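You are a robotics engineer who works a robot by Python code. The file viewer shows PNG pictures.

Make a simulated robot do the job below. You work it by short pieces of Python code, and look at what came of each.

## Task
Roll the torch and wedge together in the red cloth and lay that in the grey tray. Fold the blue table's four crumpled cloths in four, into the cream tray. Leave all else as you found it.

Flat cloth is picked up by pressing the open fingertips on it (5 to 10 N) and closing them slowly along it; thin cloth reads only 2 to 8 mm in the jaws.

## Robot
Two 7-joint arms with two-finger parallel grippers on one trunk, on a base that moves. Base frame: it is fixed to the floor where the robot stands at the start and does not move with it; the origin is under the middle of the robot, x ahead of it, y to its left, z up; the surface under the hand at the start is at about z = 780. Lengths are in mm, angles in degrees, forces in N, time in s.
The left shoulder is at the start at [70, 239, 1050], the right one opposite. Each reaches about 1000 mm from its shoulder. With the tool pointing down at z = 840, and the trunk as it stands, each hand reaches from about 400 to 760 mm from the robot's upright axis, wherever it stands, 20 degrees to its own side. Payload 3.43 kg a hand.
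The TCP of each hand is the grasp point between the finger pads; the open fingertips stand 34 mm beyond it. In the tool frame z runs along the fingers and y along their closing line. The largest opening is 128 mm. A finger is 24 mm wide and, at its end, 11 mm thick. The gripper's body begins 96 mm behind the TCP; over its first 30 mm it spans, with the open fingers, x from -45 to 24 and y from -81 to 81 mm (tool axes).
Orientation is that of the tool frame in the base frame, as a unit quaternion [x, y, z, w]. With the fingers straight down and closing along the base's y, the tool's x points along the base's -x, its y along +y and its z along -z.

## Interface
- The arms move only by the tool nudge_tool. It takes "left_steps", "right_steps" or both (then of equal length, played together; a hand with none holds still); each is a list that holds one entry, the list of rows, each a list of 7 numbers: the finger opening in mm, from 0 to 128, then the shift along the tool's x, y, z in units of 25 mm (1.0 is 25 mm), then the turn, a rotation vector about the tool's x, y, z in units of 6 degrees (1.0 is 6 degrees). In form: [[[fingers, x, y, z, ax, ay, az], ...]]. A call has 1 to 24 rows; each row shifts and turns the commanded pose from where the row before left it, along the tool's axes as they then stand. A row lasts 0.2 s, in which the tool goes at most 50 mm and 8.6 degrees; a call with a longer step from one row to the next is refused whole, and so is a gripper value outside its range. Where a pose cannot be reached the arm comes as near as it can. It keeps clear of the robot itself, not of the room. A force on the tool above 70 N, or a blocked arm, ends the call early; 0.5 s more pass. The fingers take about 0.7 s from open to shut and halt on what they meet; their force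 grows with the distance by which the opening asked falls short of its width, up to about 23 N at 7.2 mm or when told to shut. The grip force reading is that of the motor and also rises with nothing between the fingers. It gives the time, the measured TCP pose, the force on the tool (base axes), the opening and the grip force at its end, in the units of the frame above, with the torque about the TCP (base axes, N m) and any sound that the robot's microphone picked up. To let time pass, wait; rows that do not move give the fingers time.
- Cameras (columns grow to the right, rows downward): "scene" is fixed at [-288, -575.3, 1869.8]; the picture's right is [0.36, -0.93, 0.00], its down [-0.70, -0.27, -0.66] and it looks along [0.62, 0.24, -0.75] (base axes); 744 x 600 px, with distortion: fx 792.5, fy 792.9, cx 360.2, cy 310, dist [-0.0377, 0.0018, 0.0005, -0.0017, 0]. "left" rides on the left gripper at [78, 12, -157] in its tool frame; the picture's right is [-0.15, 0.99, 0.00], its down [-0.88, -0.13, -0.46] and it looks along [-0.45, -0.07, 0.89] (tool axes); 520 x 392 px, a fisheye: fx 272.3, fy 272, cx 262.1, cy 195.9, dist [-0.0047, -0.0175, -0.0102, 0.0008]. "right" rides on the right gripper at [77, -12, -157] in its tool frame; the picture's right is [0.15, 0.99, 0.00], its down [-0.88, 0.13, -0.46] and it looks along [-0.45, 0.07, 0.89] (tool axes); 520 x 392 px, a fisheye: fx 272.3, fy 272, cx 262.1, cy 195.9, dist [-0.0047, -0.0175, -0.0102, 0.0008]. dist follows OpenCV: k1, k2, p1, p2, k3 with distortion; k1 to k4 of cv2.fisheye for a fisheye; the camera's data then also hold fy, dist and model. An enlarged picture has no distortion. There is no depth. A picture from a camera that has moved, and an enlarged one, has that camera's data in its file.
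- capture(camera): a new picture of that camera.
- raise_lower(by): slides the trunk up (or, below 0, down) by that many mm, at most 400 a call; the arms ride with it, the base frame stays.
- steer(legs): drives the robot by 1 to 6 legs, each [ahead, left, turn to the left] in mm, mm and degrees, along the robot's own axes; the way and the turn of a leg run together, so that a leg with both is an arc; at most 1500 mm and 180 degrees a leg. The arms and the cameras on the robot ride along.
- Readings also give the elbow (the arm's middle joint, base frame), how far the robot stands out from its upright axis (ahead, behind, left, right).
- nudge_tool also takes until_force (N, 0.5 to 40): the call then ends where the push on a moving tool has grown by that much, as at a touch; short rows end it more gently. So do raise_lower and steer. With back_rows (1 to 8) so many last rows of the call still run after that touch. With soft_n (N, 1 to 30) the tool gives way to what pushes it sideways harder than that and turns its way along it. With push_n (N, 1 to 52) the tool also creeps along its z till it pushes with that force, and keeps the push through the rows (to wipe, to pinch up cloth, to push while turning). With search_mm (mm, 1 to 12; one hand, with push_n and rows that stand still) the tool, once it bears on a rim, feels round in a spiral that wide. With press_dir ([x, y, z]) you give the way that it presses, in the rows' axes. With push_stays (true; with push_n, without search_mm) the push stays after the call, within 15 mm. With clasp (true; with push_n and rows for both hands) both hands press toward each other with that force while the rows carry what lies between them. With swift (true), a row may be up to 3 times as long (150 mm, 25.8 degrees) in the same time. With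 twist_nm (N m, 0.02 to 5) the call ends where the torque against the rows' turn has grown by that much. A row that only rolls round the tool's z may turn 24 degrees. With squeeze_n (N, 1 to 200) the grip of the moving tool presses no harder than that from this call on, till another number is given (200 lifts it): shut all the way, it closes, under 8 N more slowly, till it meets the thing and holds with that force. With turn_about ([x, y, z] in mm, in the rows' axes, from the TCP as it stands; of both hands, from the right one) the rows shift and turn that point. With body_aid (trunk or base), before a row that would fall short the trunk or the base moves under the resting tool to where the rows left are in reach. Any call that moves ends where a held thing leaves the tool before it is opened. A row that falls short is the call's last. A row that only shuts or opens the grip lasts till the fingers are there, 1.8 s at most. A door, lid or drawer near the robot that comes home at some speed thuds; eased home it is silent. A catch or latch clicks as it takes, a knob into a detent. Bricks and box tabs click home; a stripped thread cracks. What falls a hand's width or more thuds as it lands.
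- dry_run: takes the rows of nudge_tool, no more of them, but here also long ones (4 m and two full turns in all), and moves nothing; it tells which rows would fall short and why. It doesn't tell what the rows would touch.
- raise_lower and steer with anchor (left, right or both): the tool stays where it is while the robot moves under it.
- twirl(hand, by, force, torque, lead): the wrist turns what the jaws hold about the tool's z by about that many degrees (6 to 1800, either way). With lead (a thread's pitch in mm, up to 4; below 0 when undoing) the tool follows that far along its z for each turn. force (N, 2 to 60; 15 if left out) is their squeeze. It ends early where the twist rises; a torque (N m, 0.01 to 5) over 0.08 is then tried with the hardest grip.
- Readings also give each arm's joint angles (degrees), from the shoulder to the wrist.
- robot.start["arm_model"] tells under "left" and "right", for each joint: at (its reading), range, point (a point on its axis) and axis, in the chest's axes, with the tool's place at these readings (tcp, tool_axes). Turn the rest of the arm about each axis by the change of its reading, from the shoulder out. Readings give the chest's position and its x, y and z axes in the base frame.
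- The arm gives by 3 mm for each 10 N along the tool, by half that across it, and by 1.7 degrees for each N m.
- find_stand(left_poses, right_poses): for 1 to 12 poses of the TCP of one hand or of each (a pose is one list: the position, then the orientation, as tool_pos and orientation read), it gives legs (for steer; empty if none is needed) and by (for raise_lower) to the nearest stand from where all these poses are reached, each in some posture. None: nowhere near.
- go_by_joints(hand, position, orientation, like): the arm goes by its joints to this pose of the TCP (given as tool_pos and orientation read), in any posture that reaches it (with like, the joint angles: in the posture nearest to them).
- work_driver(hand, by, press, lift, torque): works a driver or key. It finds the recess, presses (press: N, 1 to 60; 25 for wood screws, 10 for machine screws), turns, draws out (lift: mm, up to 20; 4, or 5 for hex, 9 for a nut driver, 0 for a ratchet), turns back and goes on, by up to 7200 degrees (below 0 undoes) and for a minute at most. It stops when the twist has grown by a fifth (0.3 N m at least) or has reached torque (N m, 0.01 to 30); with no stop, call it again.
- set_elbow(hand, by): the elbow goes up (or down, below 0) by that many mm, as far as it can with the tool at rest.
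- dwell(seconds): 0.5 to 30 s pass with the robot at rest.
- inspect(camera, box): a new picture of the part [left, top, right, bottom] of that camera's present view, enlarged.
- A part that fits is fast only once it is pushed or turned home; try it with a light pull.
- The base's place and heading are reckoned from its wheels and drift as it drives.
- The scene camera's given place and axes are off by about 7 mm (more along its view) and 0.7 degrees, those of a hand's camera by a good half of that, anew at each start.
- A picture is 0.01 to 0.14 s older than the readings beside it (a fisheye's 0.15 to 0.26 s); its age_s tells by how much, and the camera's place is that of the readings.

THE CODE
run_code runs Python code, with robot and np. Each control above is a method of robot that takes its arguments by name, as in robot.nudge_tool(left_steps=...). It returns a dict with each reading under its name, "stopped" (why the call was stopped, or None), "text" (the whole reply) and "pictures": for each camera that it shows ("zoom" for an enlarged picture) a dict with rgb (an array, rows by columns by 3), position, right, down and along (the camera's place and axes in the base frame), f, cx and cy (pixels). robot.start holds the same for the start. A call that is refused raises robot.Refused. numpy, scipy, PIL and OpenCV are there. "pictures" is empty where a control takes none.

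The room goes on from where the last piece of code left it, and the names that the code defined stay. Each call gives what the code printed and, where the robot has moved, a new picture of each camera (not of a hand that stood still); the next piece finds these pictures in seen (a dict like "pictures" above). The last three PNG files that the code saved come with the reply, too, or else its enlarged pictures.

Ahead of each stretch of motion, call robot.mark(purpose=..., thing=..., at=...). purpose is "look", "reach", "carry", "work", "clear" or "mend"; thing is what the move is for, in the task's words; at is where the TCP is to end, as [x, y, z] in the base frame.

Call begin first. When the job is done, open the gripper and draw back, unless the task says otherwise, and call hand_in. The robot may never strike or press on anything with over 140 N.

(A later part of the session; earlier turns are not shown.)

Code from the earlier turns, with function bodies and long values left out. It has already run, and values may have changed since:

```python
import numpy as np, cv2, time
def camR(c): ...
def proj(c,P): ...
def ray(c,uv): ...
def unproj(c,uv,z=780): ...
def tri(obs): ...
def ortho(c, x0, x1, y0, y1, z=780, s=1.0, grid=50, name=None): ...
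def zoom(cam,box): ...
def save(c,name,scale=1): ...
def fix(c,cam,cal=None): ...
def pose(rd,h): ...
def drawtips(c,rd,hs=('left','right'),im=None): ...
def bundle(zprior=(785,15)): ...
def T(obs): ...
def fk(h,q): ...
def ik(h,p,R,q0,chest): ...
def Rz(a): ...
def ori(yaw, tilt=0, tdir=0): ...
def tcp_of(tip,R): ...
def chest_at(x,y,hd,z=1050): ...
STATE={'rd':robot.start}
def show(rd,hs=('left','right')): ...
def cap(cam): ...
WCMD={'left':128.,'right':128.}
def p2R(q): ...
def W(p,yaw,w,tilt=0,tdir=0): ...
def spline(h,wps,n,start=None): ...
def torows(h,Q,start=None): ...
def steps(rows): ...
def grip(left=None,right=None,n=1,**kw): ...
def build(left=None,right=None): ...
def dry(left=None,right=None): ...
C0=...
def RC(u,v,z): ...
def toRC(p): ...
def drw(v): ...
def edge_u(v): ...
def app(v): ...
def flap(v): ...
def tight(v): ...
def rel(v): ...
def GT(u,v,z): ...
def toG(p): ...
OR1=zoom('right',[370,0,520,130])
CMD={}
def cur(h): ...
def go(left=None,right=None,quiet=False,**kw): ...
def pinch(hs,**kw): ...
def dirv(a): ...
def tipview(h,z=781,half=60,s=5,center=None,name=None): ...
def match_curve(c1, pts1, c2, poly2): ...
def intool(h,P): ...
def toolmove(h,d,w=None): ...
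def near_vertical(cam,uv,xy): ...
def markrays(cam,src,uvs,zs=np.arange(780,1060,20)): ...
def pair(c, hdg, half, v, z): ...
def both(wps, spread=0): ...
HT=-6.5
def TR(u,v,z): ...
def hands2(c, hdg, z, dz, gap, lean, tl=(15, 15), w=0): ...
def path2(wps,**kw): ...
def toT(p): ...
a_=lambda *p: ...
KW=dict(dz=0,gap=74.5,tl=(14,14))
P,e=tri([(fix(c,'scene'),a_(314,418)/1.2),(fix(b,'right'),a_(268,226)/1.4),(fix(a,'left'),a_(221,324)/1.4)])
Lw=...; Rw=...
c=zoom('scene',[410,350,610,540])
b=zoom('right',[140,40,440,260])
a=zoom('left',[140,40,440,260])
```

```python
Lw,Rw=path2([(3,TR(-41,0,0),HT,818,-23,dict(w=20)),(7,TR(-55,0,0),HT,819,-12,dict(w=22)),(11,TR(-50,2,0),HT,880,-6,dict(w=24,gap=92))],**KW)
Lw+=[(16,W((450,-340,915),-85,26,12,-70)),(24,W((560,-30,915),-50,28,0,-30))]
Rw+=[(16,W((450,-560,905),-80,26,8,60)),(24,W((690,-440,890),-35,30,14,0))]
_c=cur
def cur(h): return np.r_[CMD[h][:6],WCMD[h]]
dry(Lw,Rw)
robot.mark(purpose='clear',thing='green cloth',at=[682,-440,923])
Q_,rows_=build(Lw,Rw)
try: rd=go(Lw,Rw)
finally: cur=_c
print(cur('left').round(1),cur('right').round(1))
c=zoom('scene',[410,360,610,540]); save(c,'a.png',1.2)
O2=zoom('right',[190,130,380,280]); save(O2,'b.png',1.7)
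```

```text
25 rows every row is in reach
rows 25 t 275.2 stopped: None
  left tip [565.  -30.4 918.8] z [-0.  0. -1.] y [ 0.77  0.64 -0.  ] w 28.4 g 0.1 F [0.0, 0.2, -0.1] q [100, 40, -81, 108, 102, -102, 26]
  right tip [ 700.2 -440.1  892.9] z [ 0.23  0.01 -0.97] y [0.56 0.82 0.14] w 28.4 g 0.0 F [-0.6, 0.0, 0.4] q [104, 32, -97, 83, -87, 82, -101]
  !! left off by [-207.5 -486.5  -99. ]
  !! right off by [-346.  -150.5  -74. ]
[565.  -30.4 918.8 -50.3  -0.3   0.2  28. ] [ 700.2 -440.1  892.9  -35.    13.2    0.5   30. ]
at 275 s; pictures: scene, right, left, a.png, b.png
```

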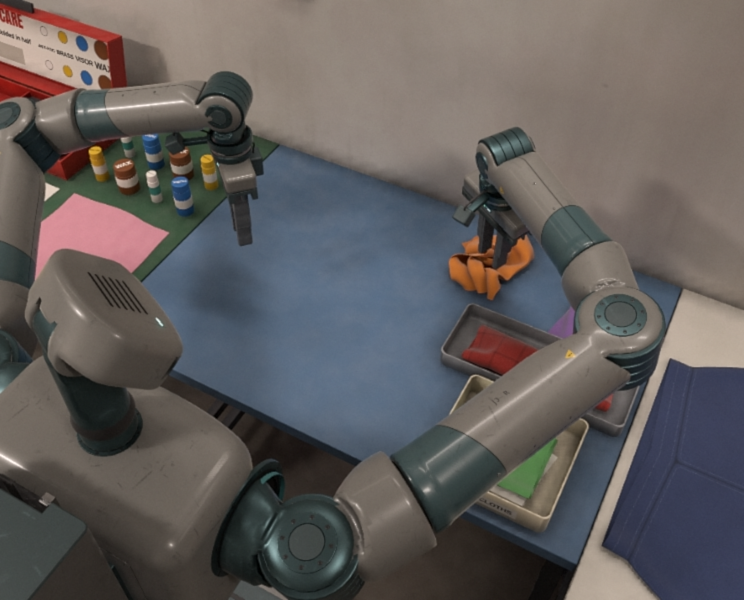

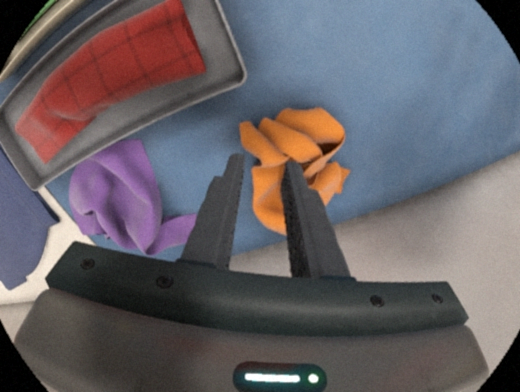

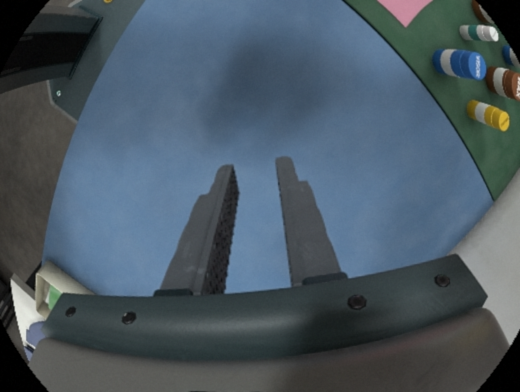

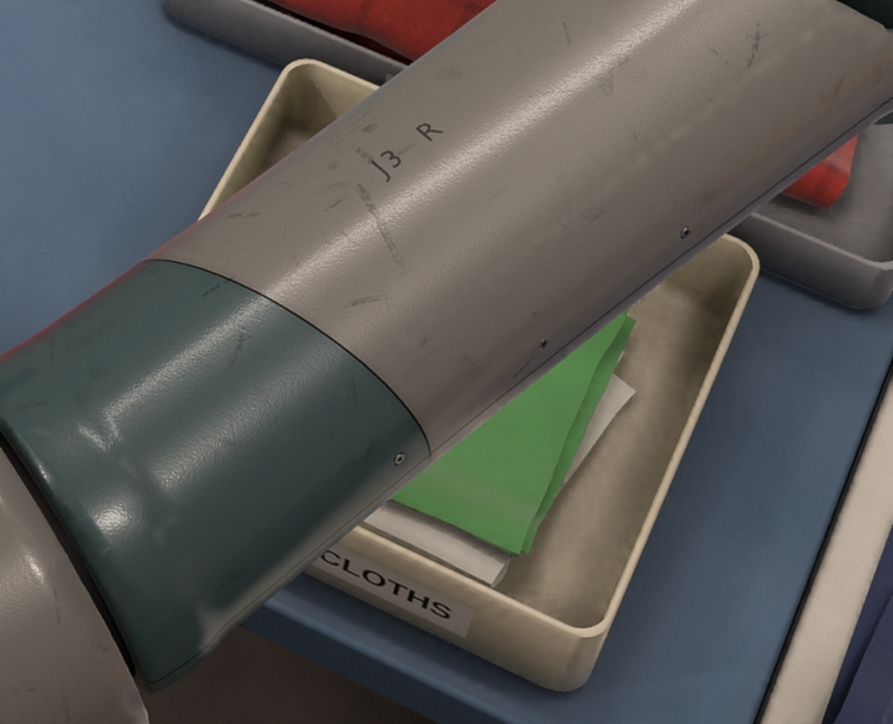

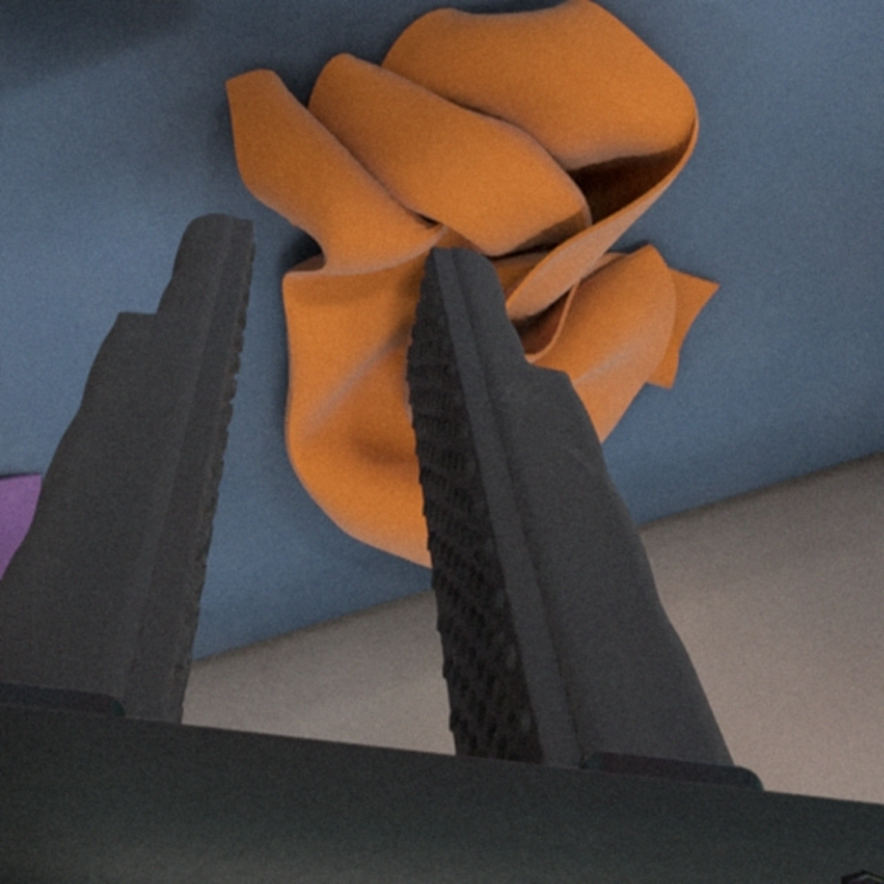

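```python
so=fix(C0['orange'],'scene'); o1=fix(OR1,'right'); o2=fix(O2,'right')
print('K',T([(so,(200,170)),(o1,a_(574,313)/1.6),(o2,a_(719,286)/1.7)]))
print('K2',T([(so,(295,125)),(o1,a_(619,398)/1.6),(o2,a_(670,388)/1.7)]))
print('lobe tip',T([(so,(386,513)),(o1,a_(136,630)/1.6),(o2,a_(228,80)/1.7)]))
print('lobe side',T([(so,(436,422)),(o1,a_(225,648)/1.6)]))
print('cover',T([(so,(222,230)),(o2,a_(650,245)/1.7)]))
z=zoom('right',[300,150,360,210]); save(z,'a.png',1.6)
save(C0['orange'],'b.png',1.7)
z2=zoom('right',[230,110,290,175]); save(z2,'c.png',1.4)
```

```text
K (array([ 828.9, -359. ,  780.8]), [0.7, 0.5, 0.6])
K2 (array([ 847.5, -384.2,  793.3]), [0.6, 0.2, 0.4])
lobe tip (array([ 699.2, -455.3,  787.1]), [0.3, 0.5, 0.4])
lobe side (array([ 739. , -460.6,  789.8]), [0.8, 0.8])
cover (array([ 800.6, -374.2,  784.8]), [0.5, 0.5])
at 275 s; pictures: a.png, b.png, c.png
```

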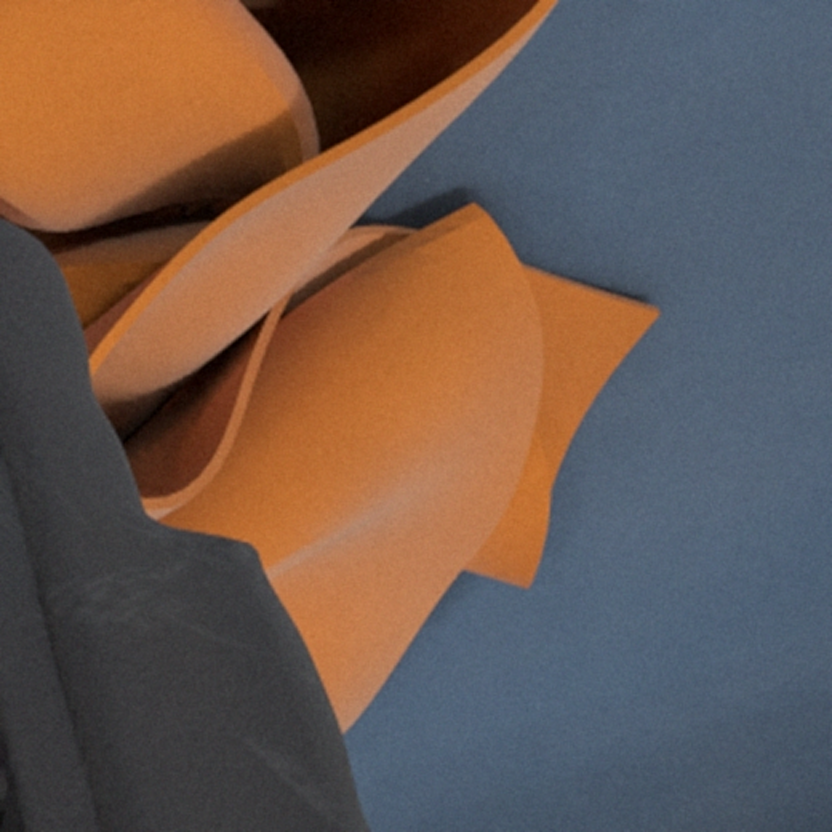

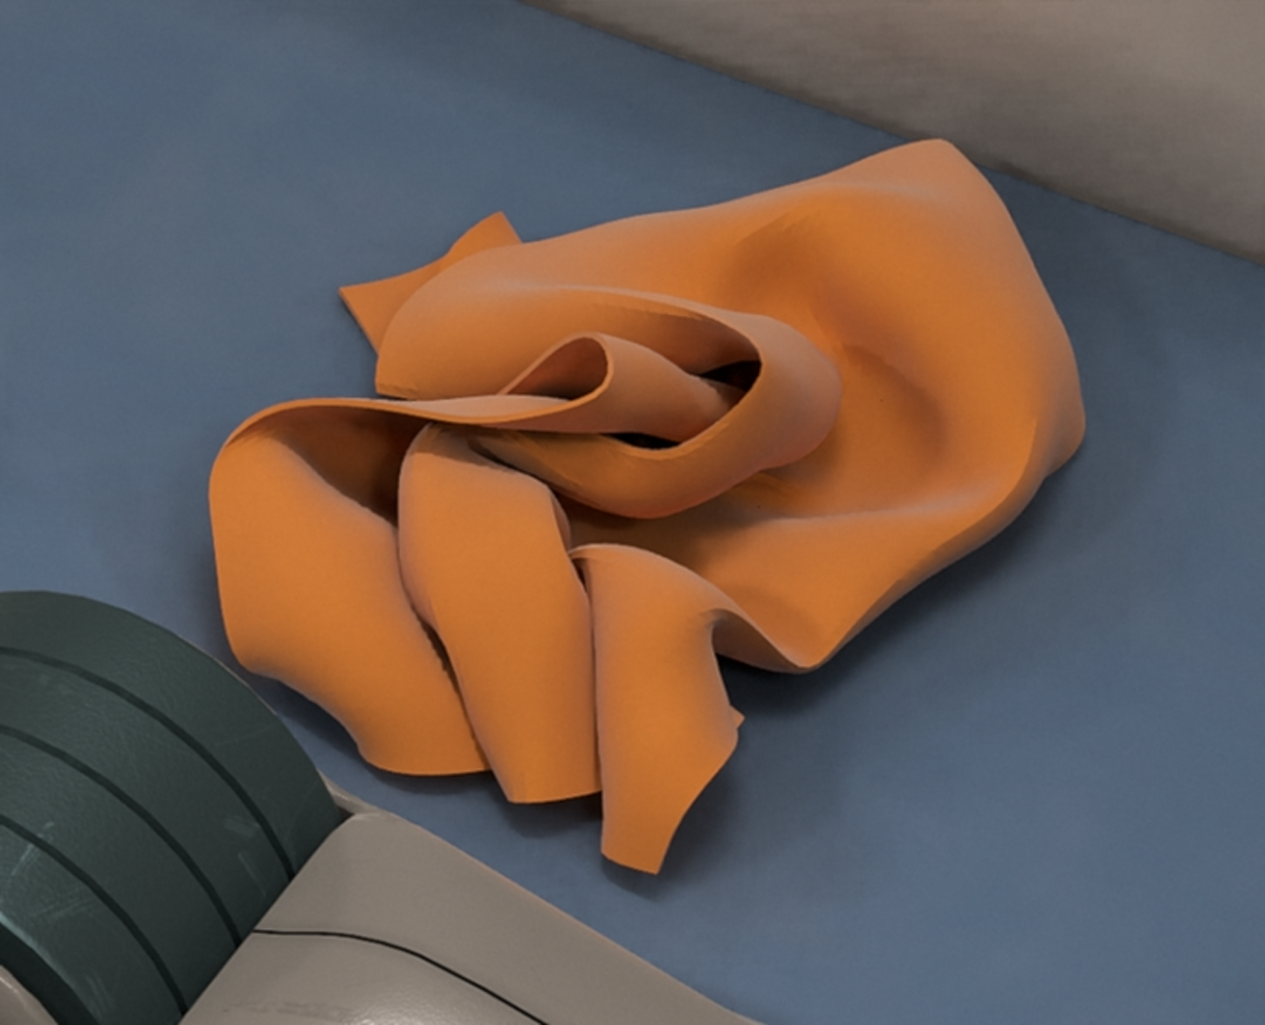

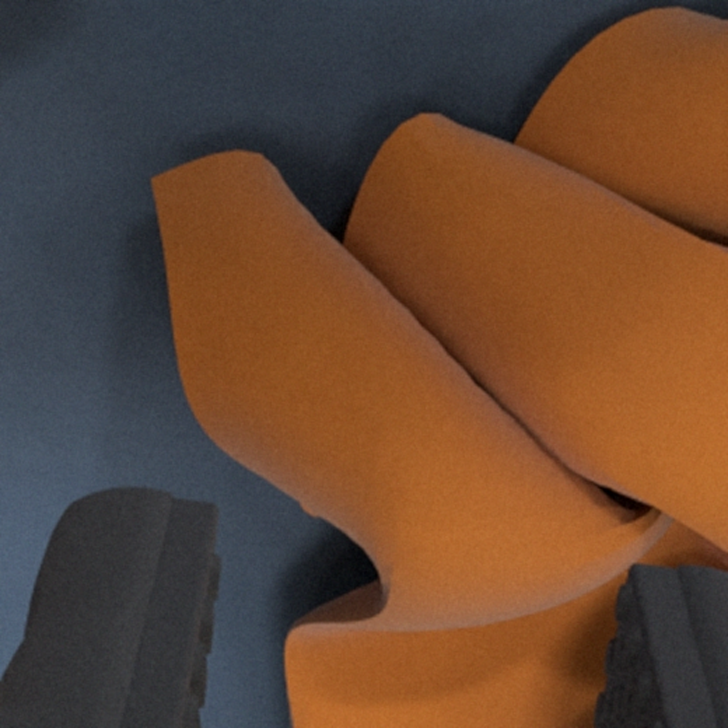

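```python
print(cur('left'),cur('right'))
s=cap('scene'); save(s,'s.png',1.5)
r=cap('right'); save(r,'r.png',2)
l=cap('left'); save(l,'l.png',2)
```

```text
[565.04422704 -30.35170958 918.80068023 -50.31074487  -0.26250567
   0.24989623  28.        ] [ 700.15240621 -440.08422095  892.89712276  -35.04534549   13.18025201
    0.53687169   30.        ]
at 275 s; pictures: s.png, r.png, l.png
```

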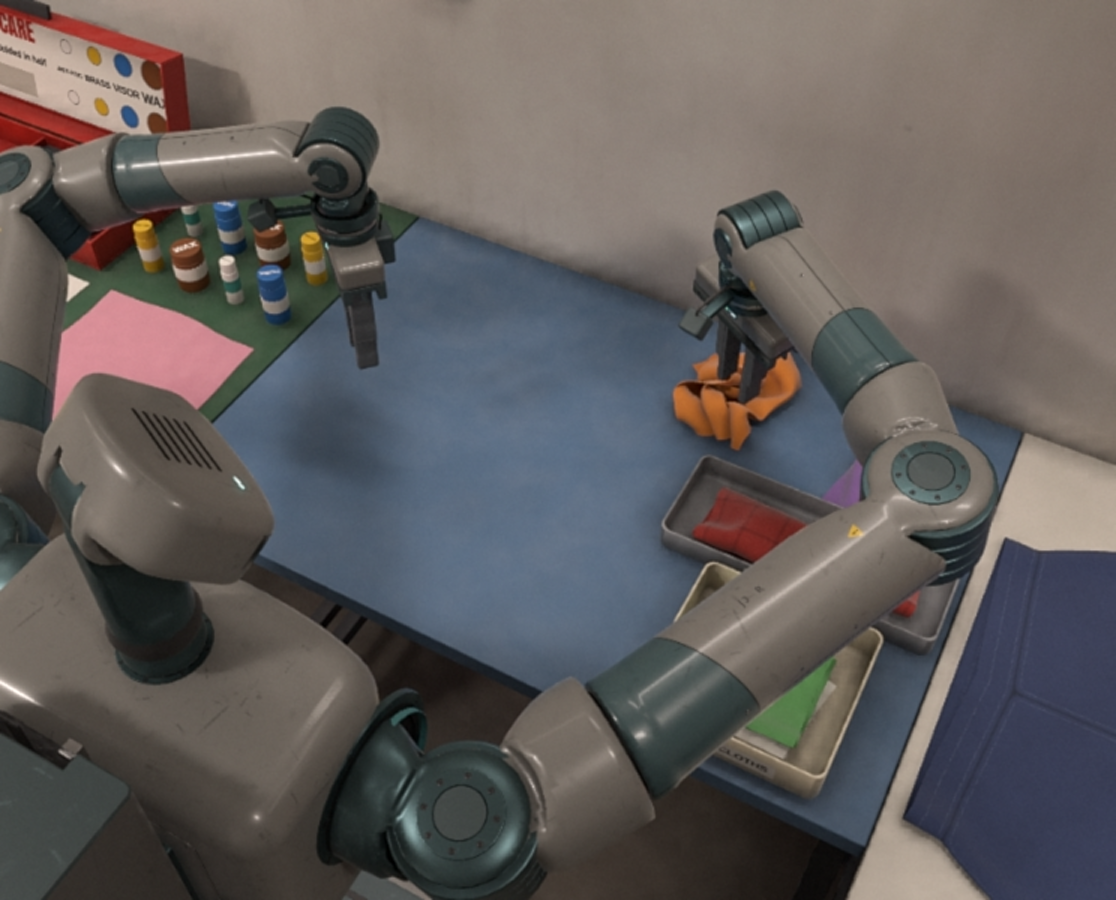

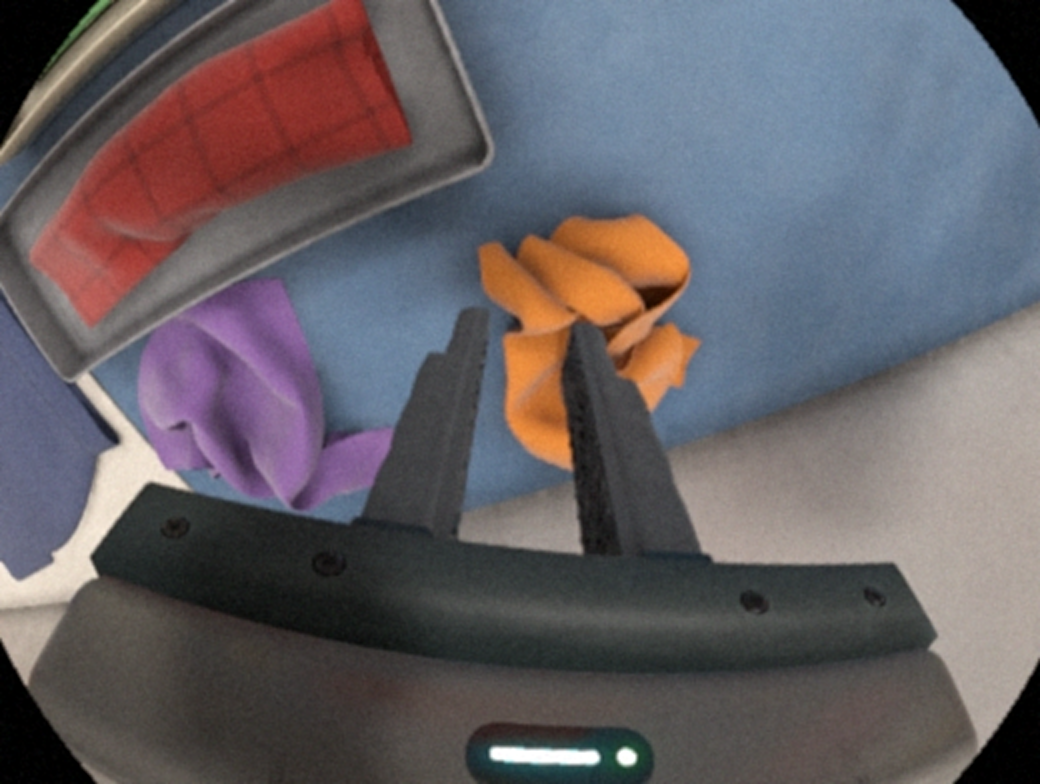

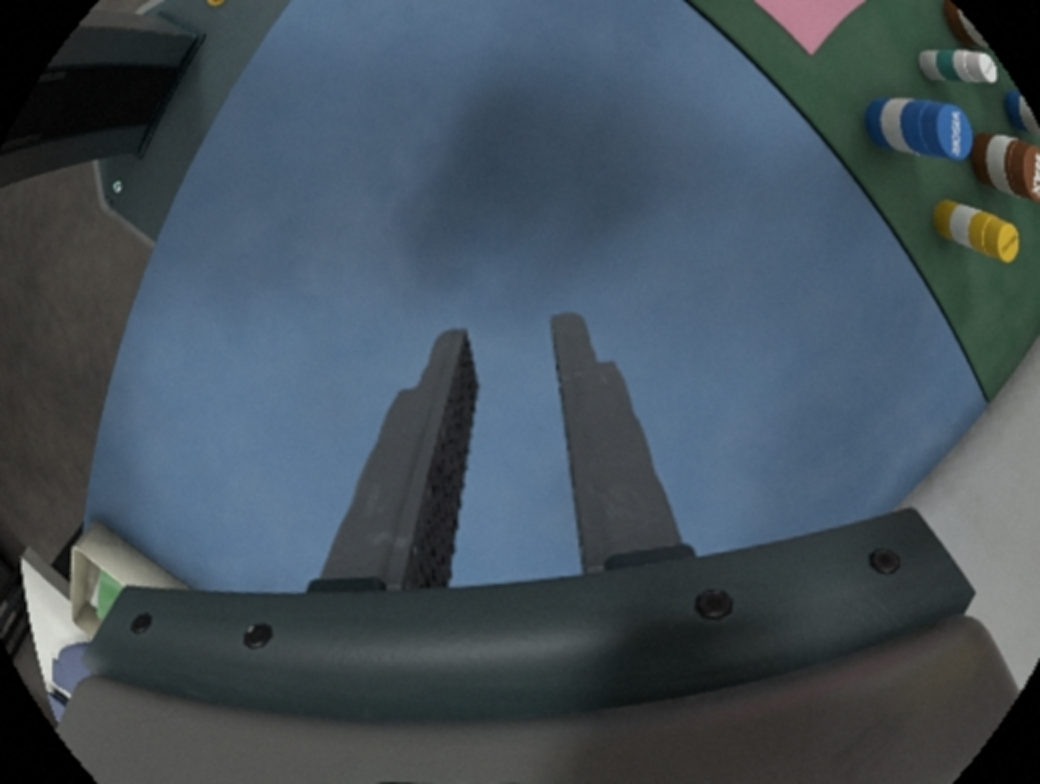

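```python
zr=zoom('right',[230,95,360,195]); save(zr,'zr.png',2)
zr2=zoom('right',[232,110,302,180]); save(zr2,'zr2.png',2)
zs=zoom('scene',[440,225,545,305]); save(zs,'zs.png',1.4)
```

```text
at 275 s; pictures: zr.png, zr2.png, zs.png
```

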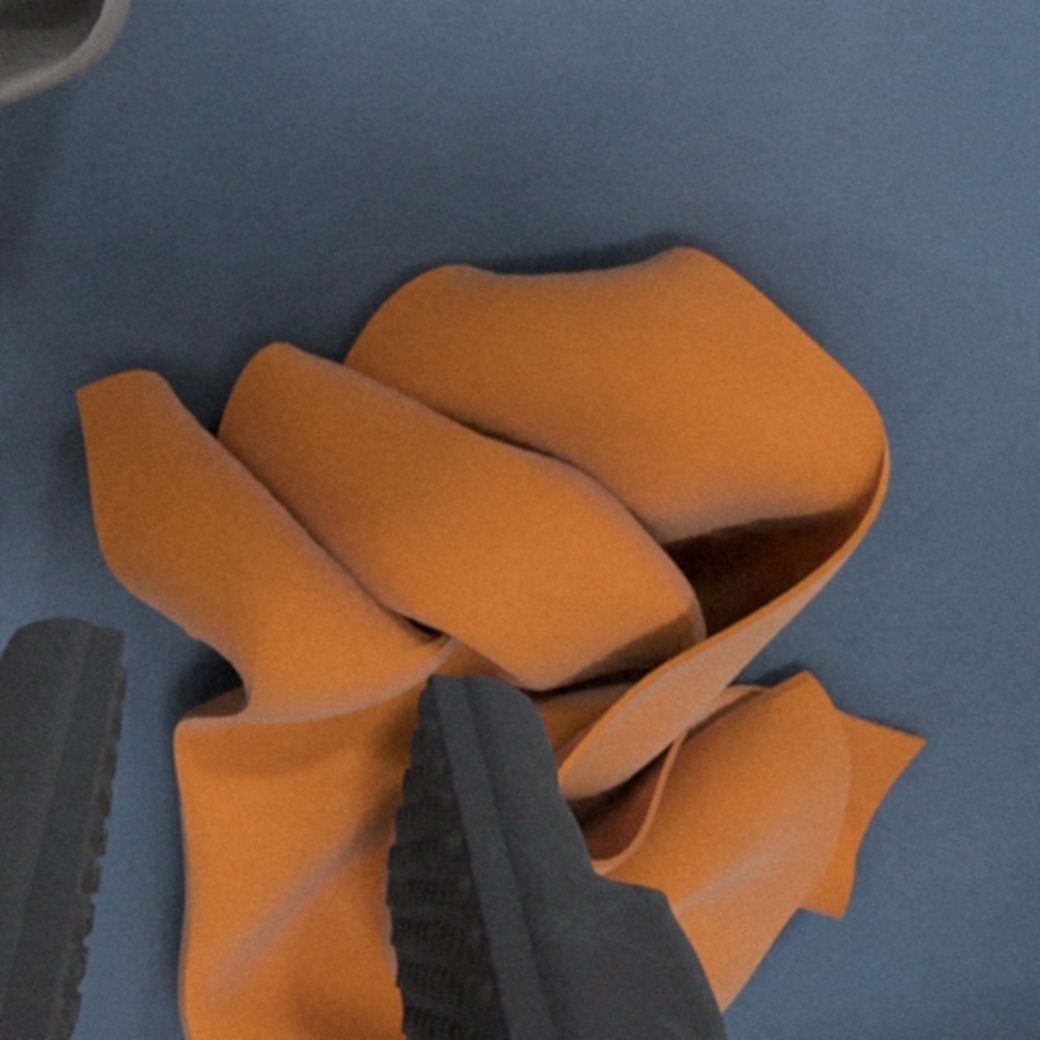

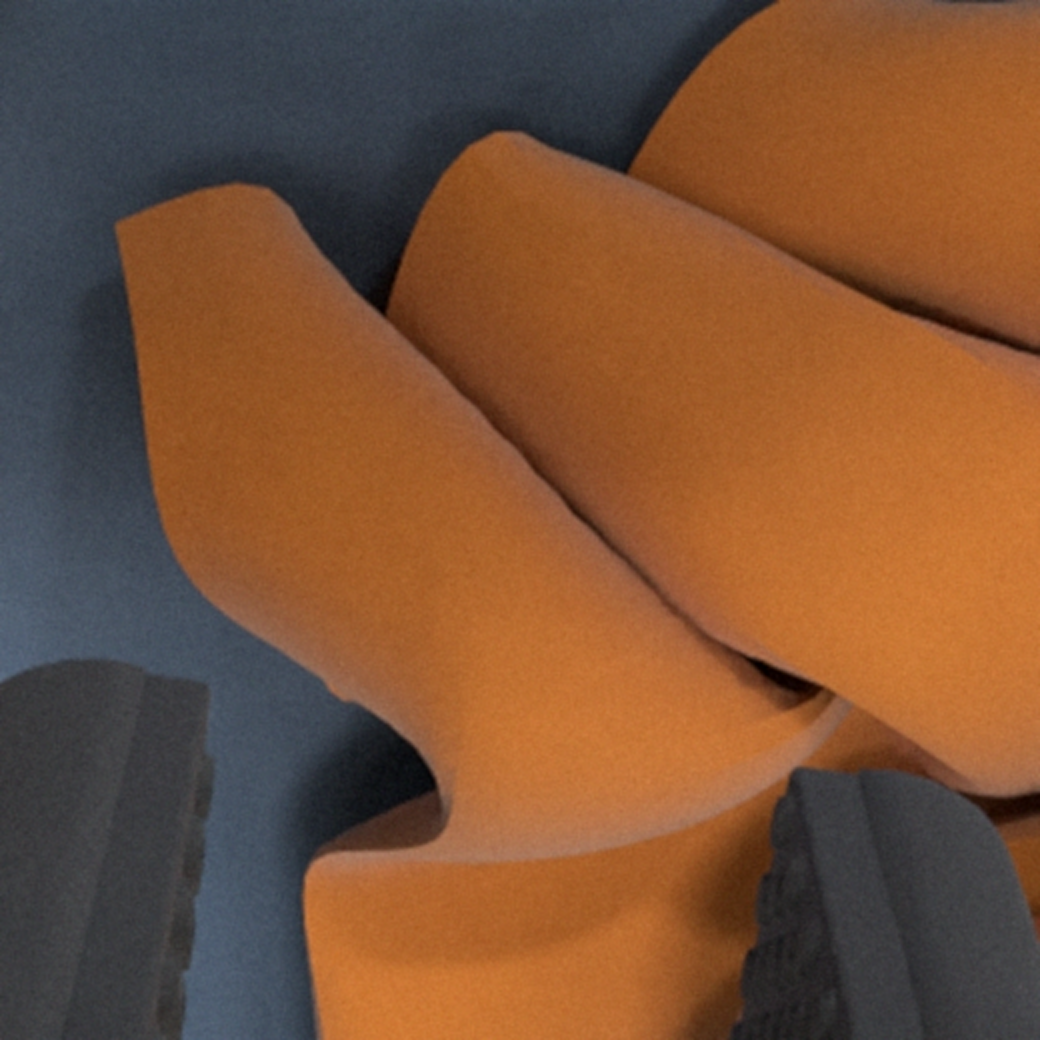

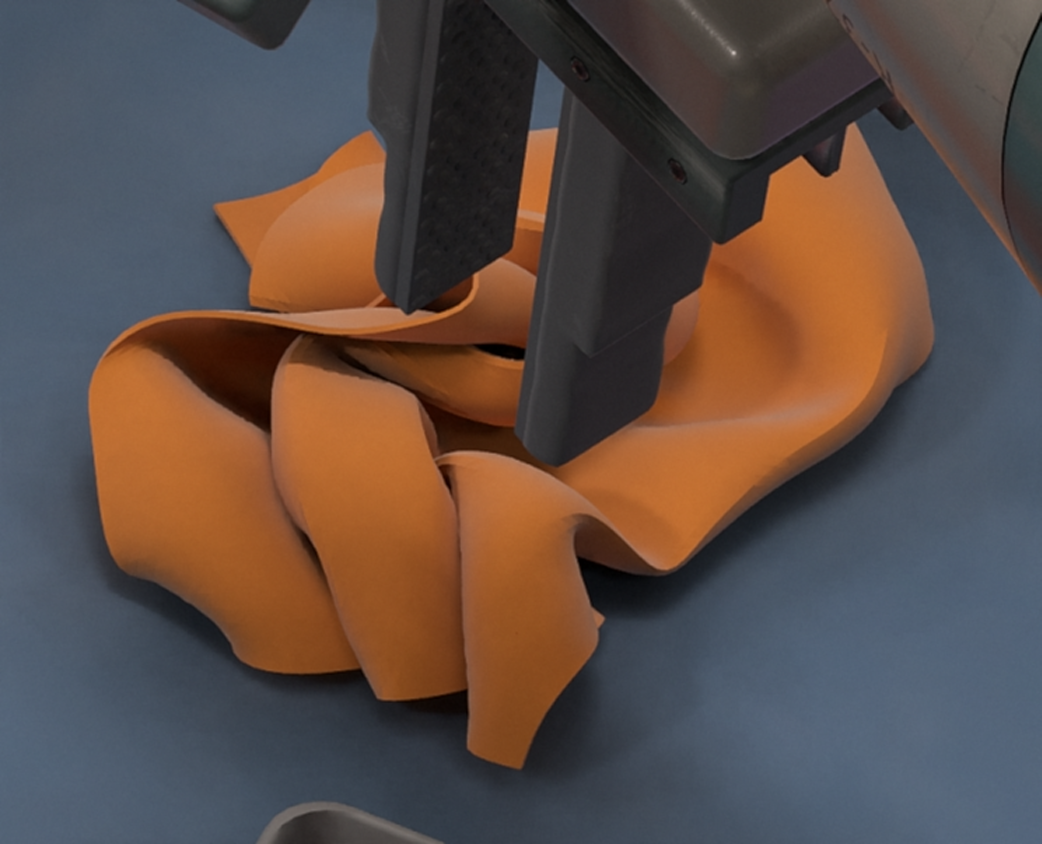

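```python
zrf=fix(zr,'right'); zr2f=fix(zr2,'right'); zsf=fix(zs,'scene')
S=lambda p:np.array(p)/1.4; Rr=lambda p:np.array(p)/2
print('corner',T([(zsf,S((521,768))),(zr2f,Rr((117,226)))]))
print('edge end',T([(zsf,S((470,748))),(zr2f,Rr((262,187)))]))
print('right edge',match_curve(zsf,[S(p) for p in [(527,745),(541,715),(560,688),(580,663),(597,640)]],zr2f,[Rr(p) for p in [(117,226),(135,340),(150,450),(165,520),(200,588),(260,635),(330,688)]]))
print('lobe2 tip',T([(zsf,S((380,697))),(zr2f,Rr((505,132)))]))
print('lobe2 edge',match_curve(zsf,[S(p) for p in [(400,700),(430,698),(465,690)]],zr2f,[Rr(p) for p in [(505,132),(470,147),(430,198),(405,255),(388,315)]]))
im=np.hstack([ortho(zrf,670,790,-490,-370,z=z,s=5,grid=10) for z in (782,792)]); save(im,'o.png')
im=np.hstack([ortho(zsf,670,790,-490,-370,z=z,s=5,grid=10) for z in (782,792)]); save(im,'o2.png')
print(zrf['position'])
```

```text
corner (array([ 698.4, -455.4,  788.4]), [0.1, 0.1])
edge end (array([ 702., -445.,  786.]), [0.1, 0.1])
right edge [[ 699.  -455.5  794.3    0. ]
 [ 702.1 -456.6  799.7    0. ]
 [ 706.9 -458.4  803.     0. ]
 [ 712.9 -460.4  804.6    0. ]
 [ 724.9 -461.3  799.1    0. ]]
lobe2 tip (array([ 705.3, -426.7,  789.3]), [0.4, 0.4])
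lobe2 edge [[ 705.2 -430.1  789.9    0. ]
 [ 708.1 -435.1  789.5    0. ]
 [ 713.9 -440.4  788.     0. ]]
[ 590.79706237 -408.27124216 1057.28862556]
at 275 s; pictures: o.png, o2.png
```

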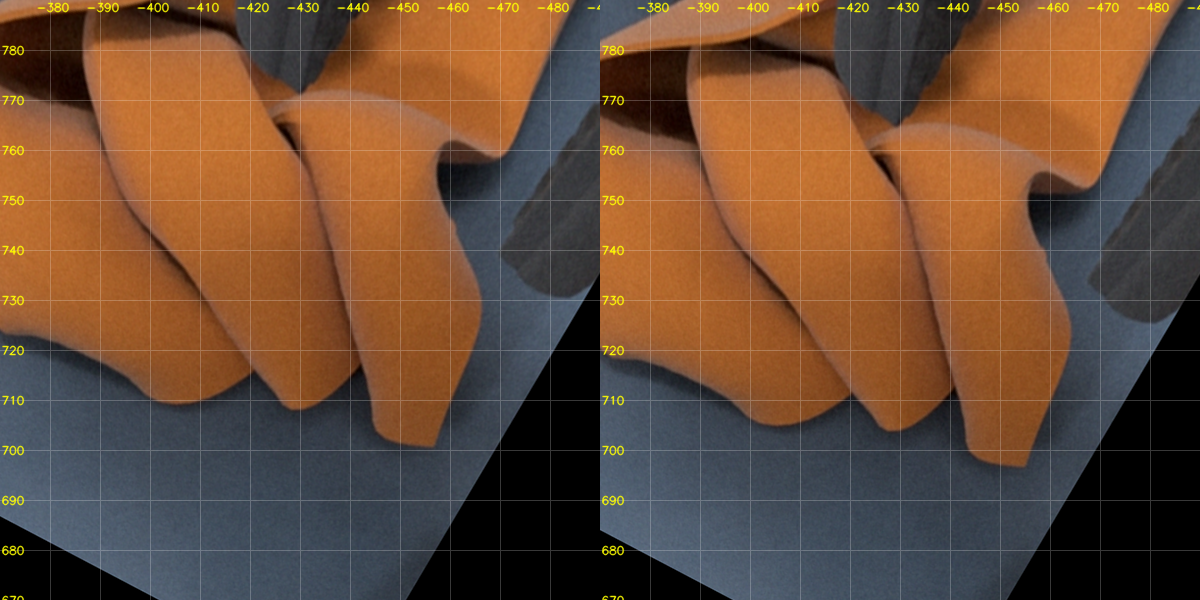

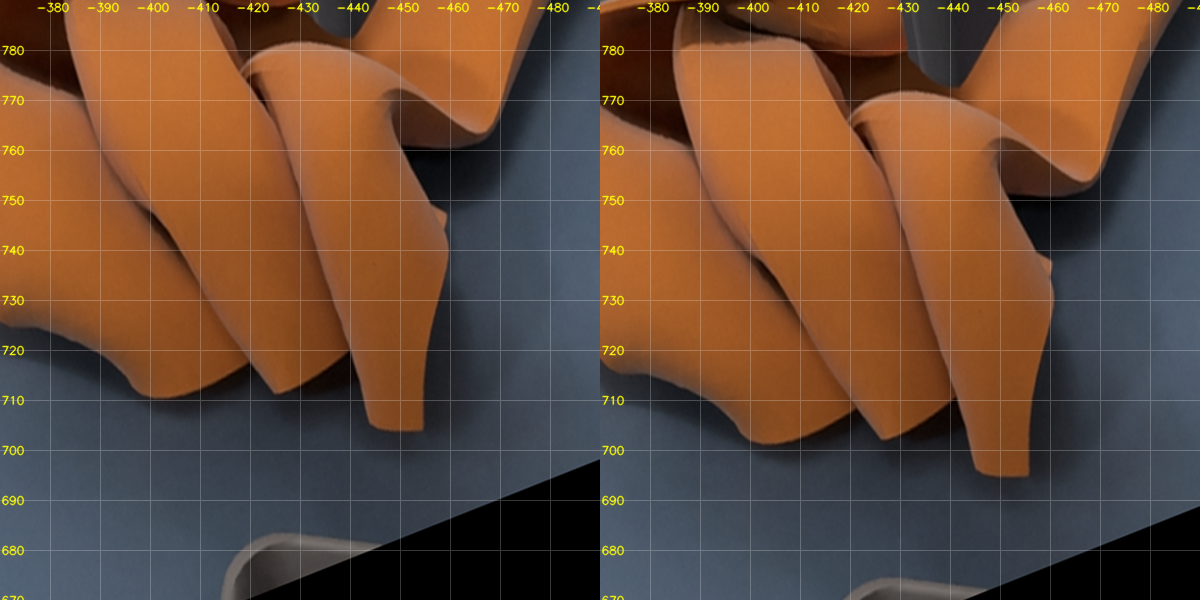

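```python
robot.mark(purpose='reach',thing='corner of the orange cloth',at=[696,-453,818])
R_=[(5,W((695,-451,845),-5,25,11,5)),(8,W((696,-454,812),8,24,10,8))]
dry(None,R_); go(None,R_)
tipview('right',z=790,half=45,s=9,center=(705,-450),name='tv.png')
q=cur('right'); print(q, intool('right',(698.4,-455.4,788.4)), intool('right',(702,-445,786)), intool('right',(713,-460.4,804.6)),intool('right',(708,-435,789.5)))
```

```text
8 rows every row is in reach
rows 8 t 277.9 stopped: None
  right tip [ 696.1 -455.1  811.7] z [ 0.18  0.02 -0.98] y [-0.14  0.99 -0.  ] w 25.2 g 0.1 F [-0.2, 0.2, 0.5] q [98, 33, -99, 82, -89, 77, -146]
[ 696.08425172 -455.08341583  811.74074236    7.82706658   10.13828565
    1.38342502   24.        ] [ 1.9 -0.6 57.4] [-2.5  9.2 60.6] [-14.5  -7.6  43.9] [-10.4  18.3  58.5]
at 278 s; pictures: scene, right, tv.png
```

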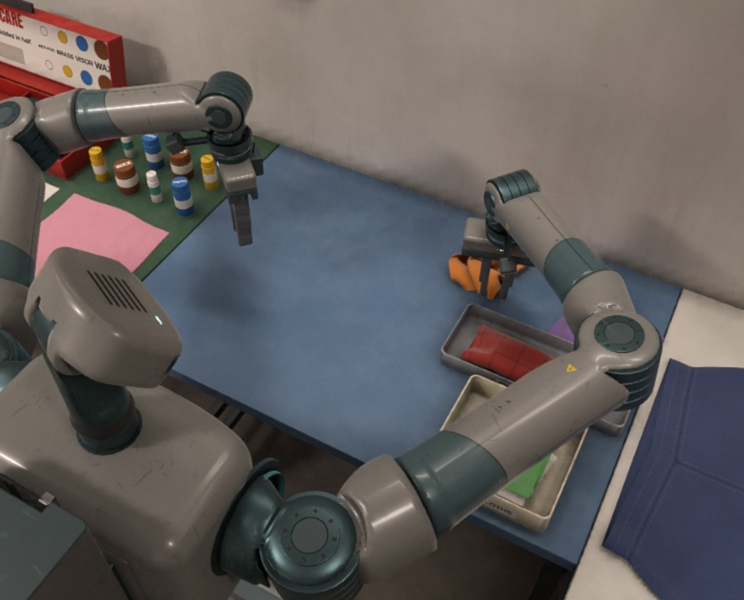

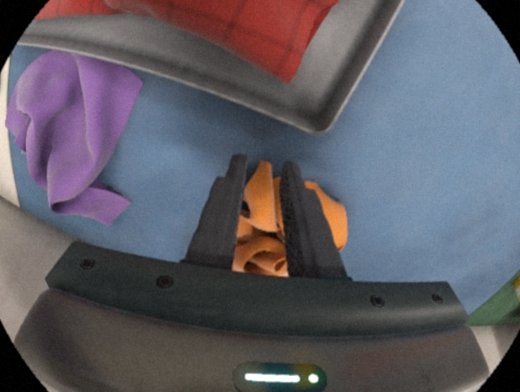

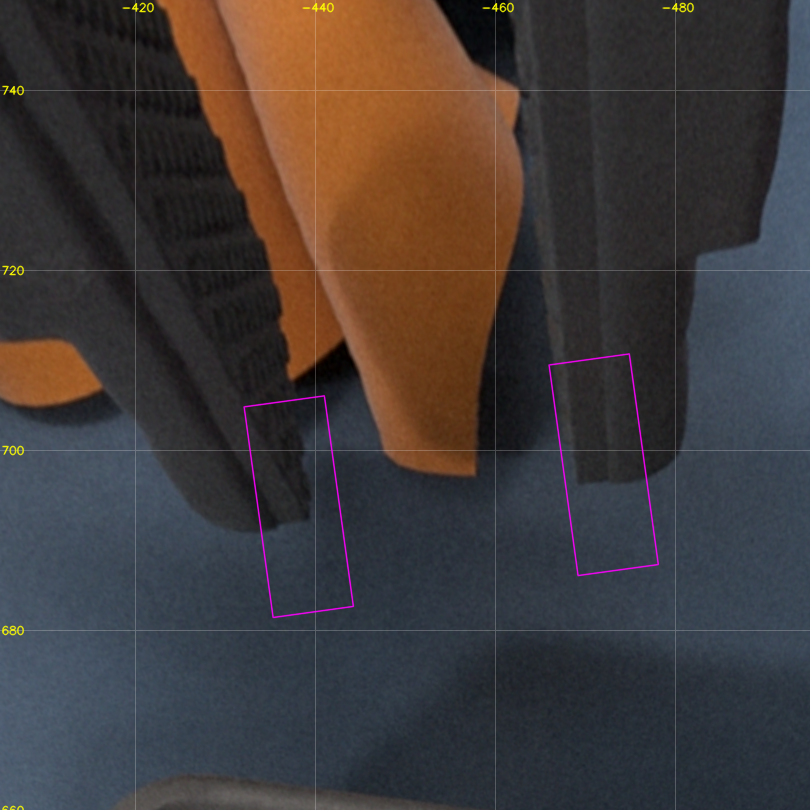

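```python
robot.mark(purpose='reach',thing='corner of the orange cloth',at=[696,-454,818])
go(None,[(4,W((702,-453.5,784.5),8,24,10,8))])
pinch(['right'],shift={'right':[0,3,0]},push=0,pre=0,step=5)
z=zoom('right',[215,120,315,220]); save(z,'z.png',1.5)
zs=zoom('scene',[450,245,530,315]); save(zs,'zs.png',1.2)
```

```text
rows 4 t 279.1 stopped: None
  right tip [ 701.8 -453.8  784.6] z [ 0.17  0.03 -0.98] y [-0.14  0.99  0.  ] w 25.2 g 0.1 F [-0.6, 0.6, 0.3] q [96, 33, -100, 81, -90, 75, -147]
t 286.2 stopped: None
  right tip [ 702.  -450.6  784.2] z [ 0.17  0.03 -0.99] y [-0.14  0.99  0.  ] w 2.0 g 9.7 F [-0.1, 0.2, 0.4] q [96, 32, -100, 80, -90, 76, -147]
at 286 s; pictures: scene, right, z.png, zs.png
```

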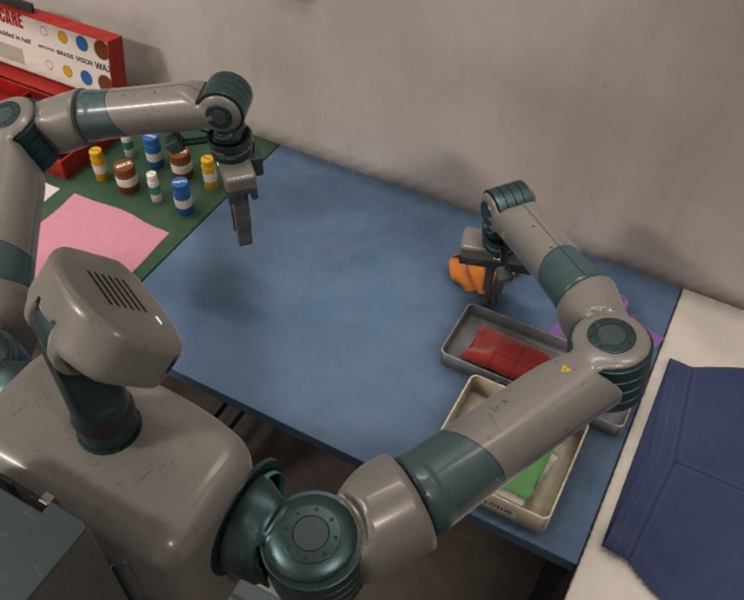

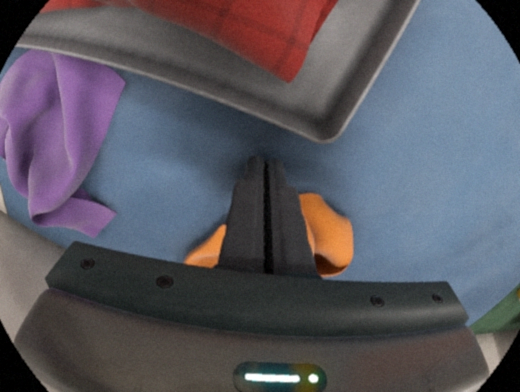

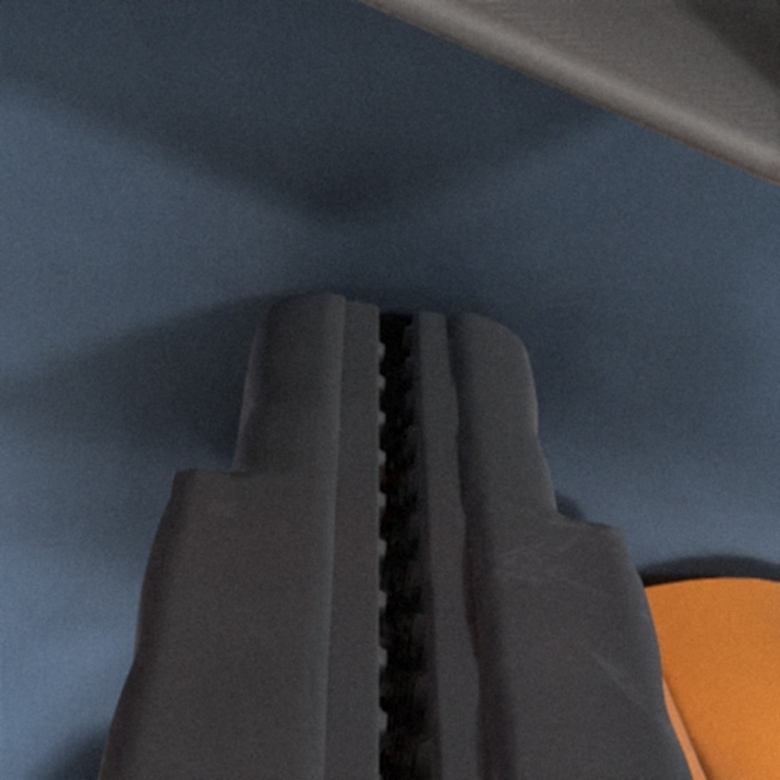

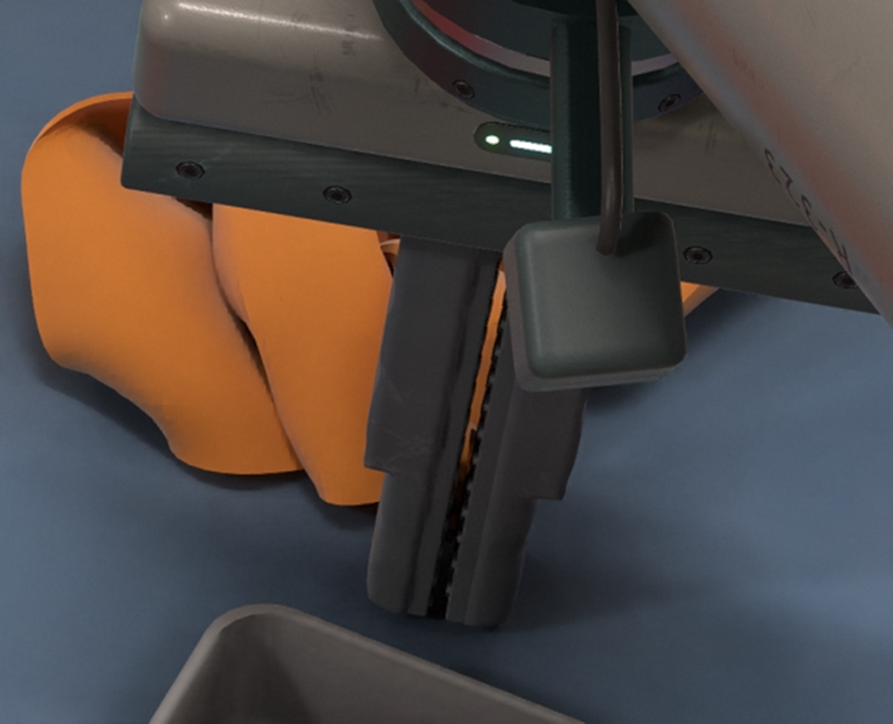

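```python
robot.mark(purpose='carry',thing='orange cloth',at=[612,-235,1182])
R_=[(6,W((720,-435,900),-5,0,14,5)),(13,W((695,-350,1045),-45,0,18,12)),(22,W((620,-230,1150),-95,0,18,18))]
L_=[(6,W((570,-15,940),-10,24,12,-75)),(13,W((575,-20,945),45,20,35,-75)),(22,W((580,-60,935),105,20,62,-75))]
dry(L_,R_)
```

```text
24 rows every row is in reach
at 286 s; pictures: scene
```

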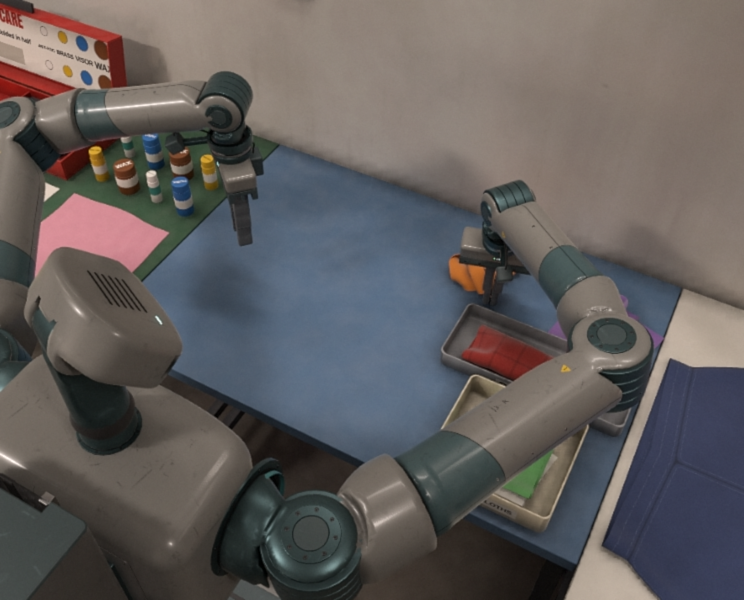

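```python
robot.mark(purpose='carry',thing='orange cloth',at=[612,-235,1182])
go(L_,R_)
time.sleep(3)
s=cap('scene'); 
uv=proj(fix(s,'scene'),np.array([[620,-230,1150],[620,-230,790]])); print(uv)
zs=zoom('scene',[uv[:,0].min()-80,uv[0,1]-30,uv[:,0].max()+80,uv[1,1]+30]); save(zs,'zs.png',1.4)
l=cap('left'); save(l,'l.png',2)
print(STATE['rd']['left_elbow'],STATE['rd']['right_elbow'])
```

```text
rows 24 t 292.4 stopped: None
  left tip [579.6 -59.8 934.9] z [ 0.23 -0.85 -0.47] y [-0.97 -0.26 -0.  ] w 19.6 g 0.0 F [3.7, -0.6, -3.9] q [81, 70, -77, 121, 114, -37, 152]
  right tip [ 619.6 -228.2 1149.8] z [ 0.29  0.09 -0.95] y [ 0.95 -0.1   0.29] w 2.0 g 9.4 F [0.3, -0.4, -0.5] q [127, 14, -91, 78, -69, 91, -26]
[[364.03687974 133.54326275]
 [362.33059487 295.20435822]]
[309.0, 437.0, 1032.0] [353.0, -520.0, 1305.0]
at 296 s; pictures: scene, right, left, zs.png, l.png
```

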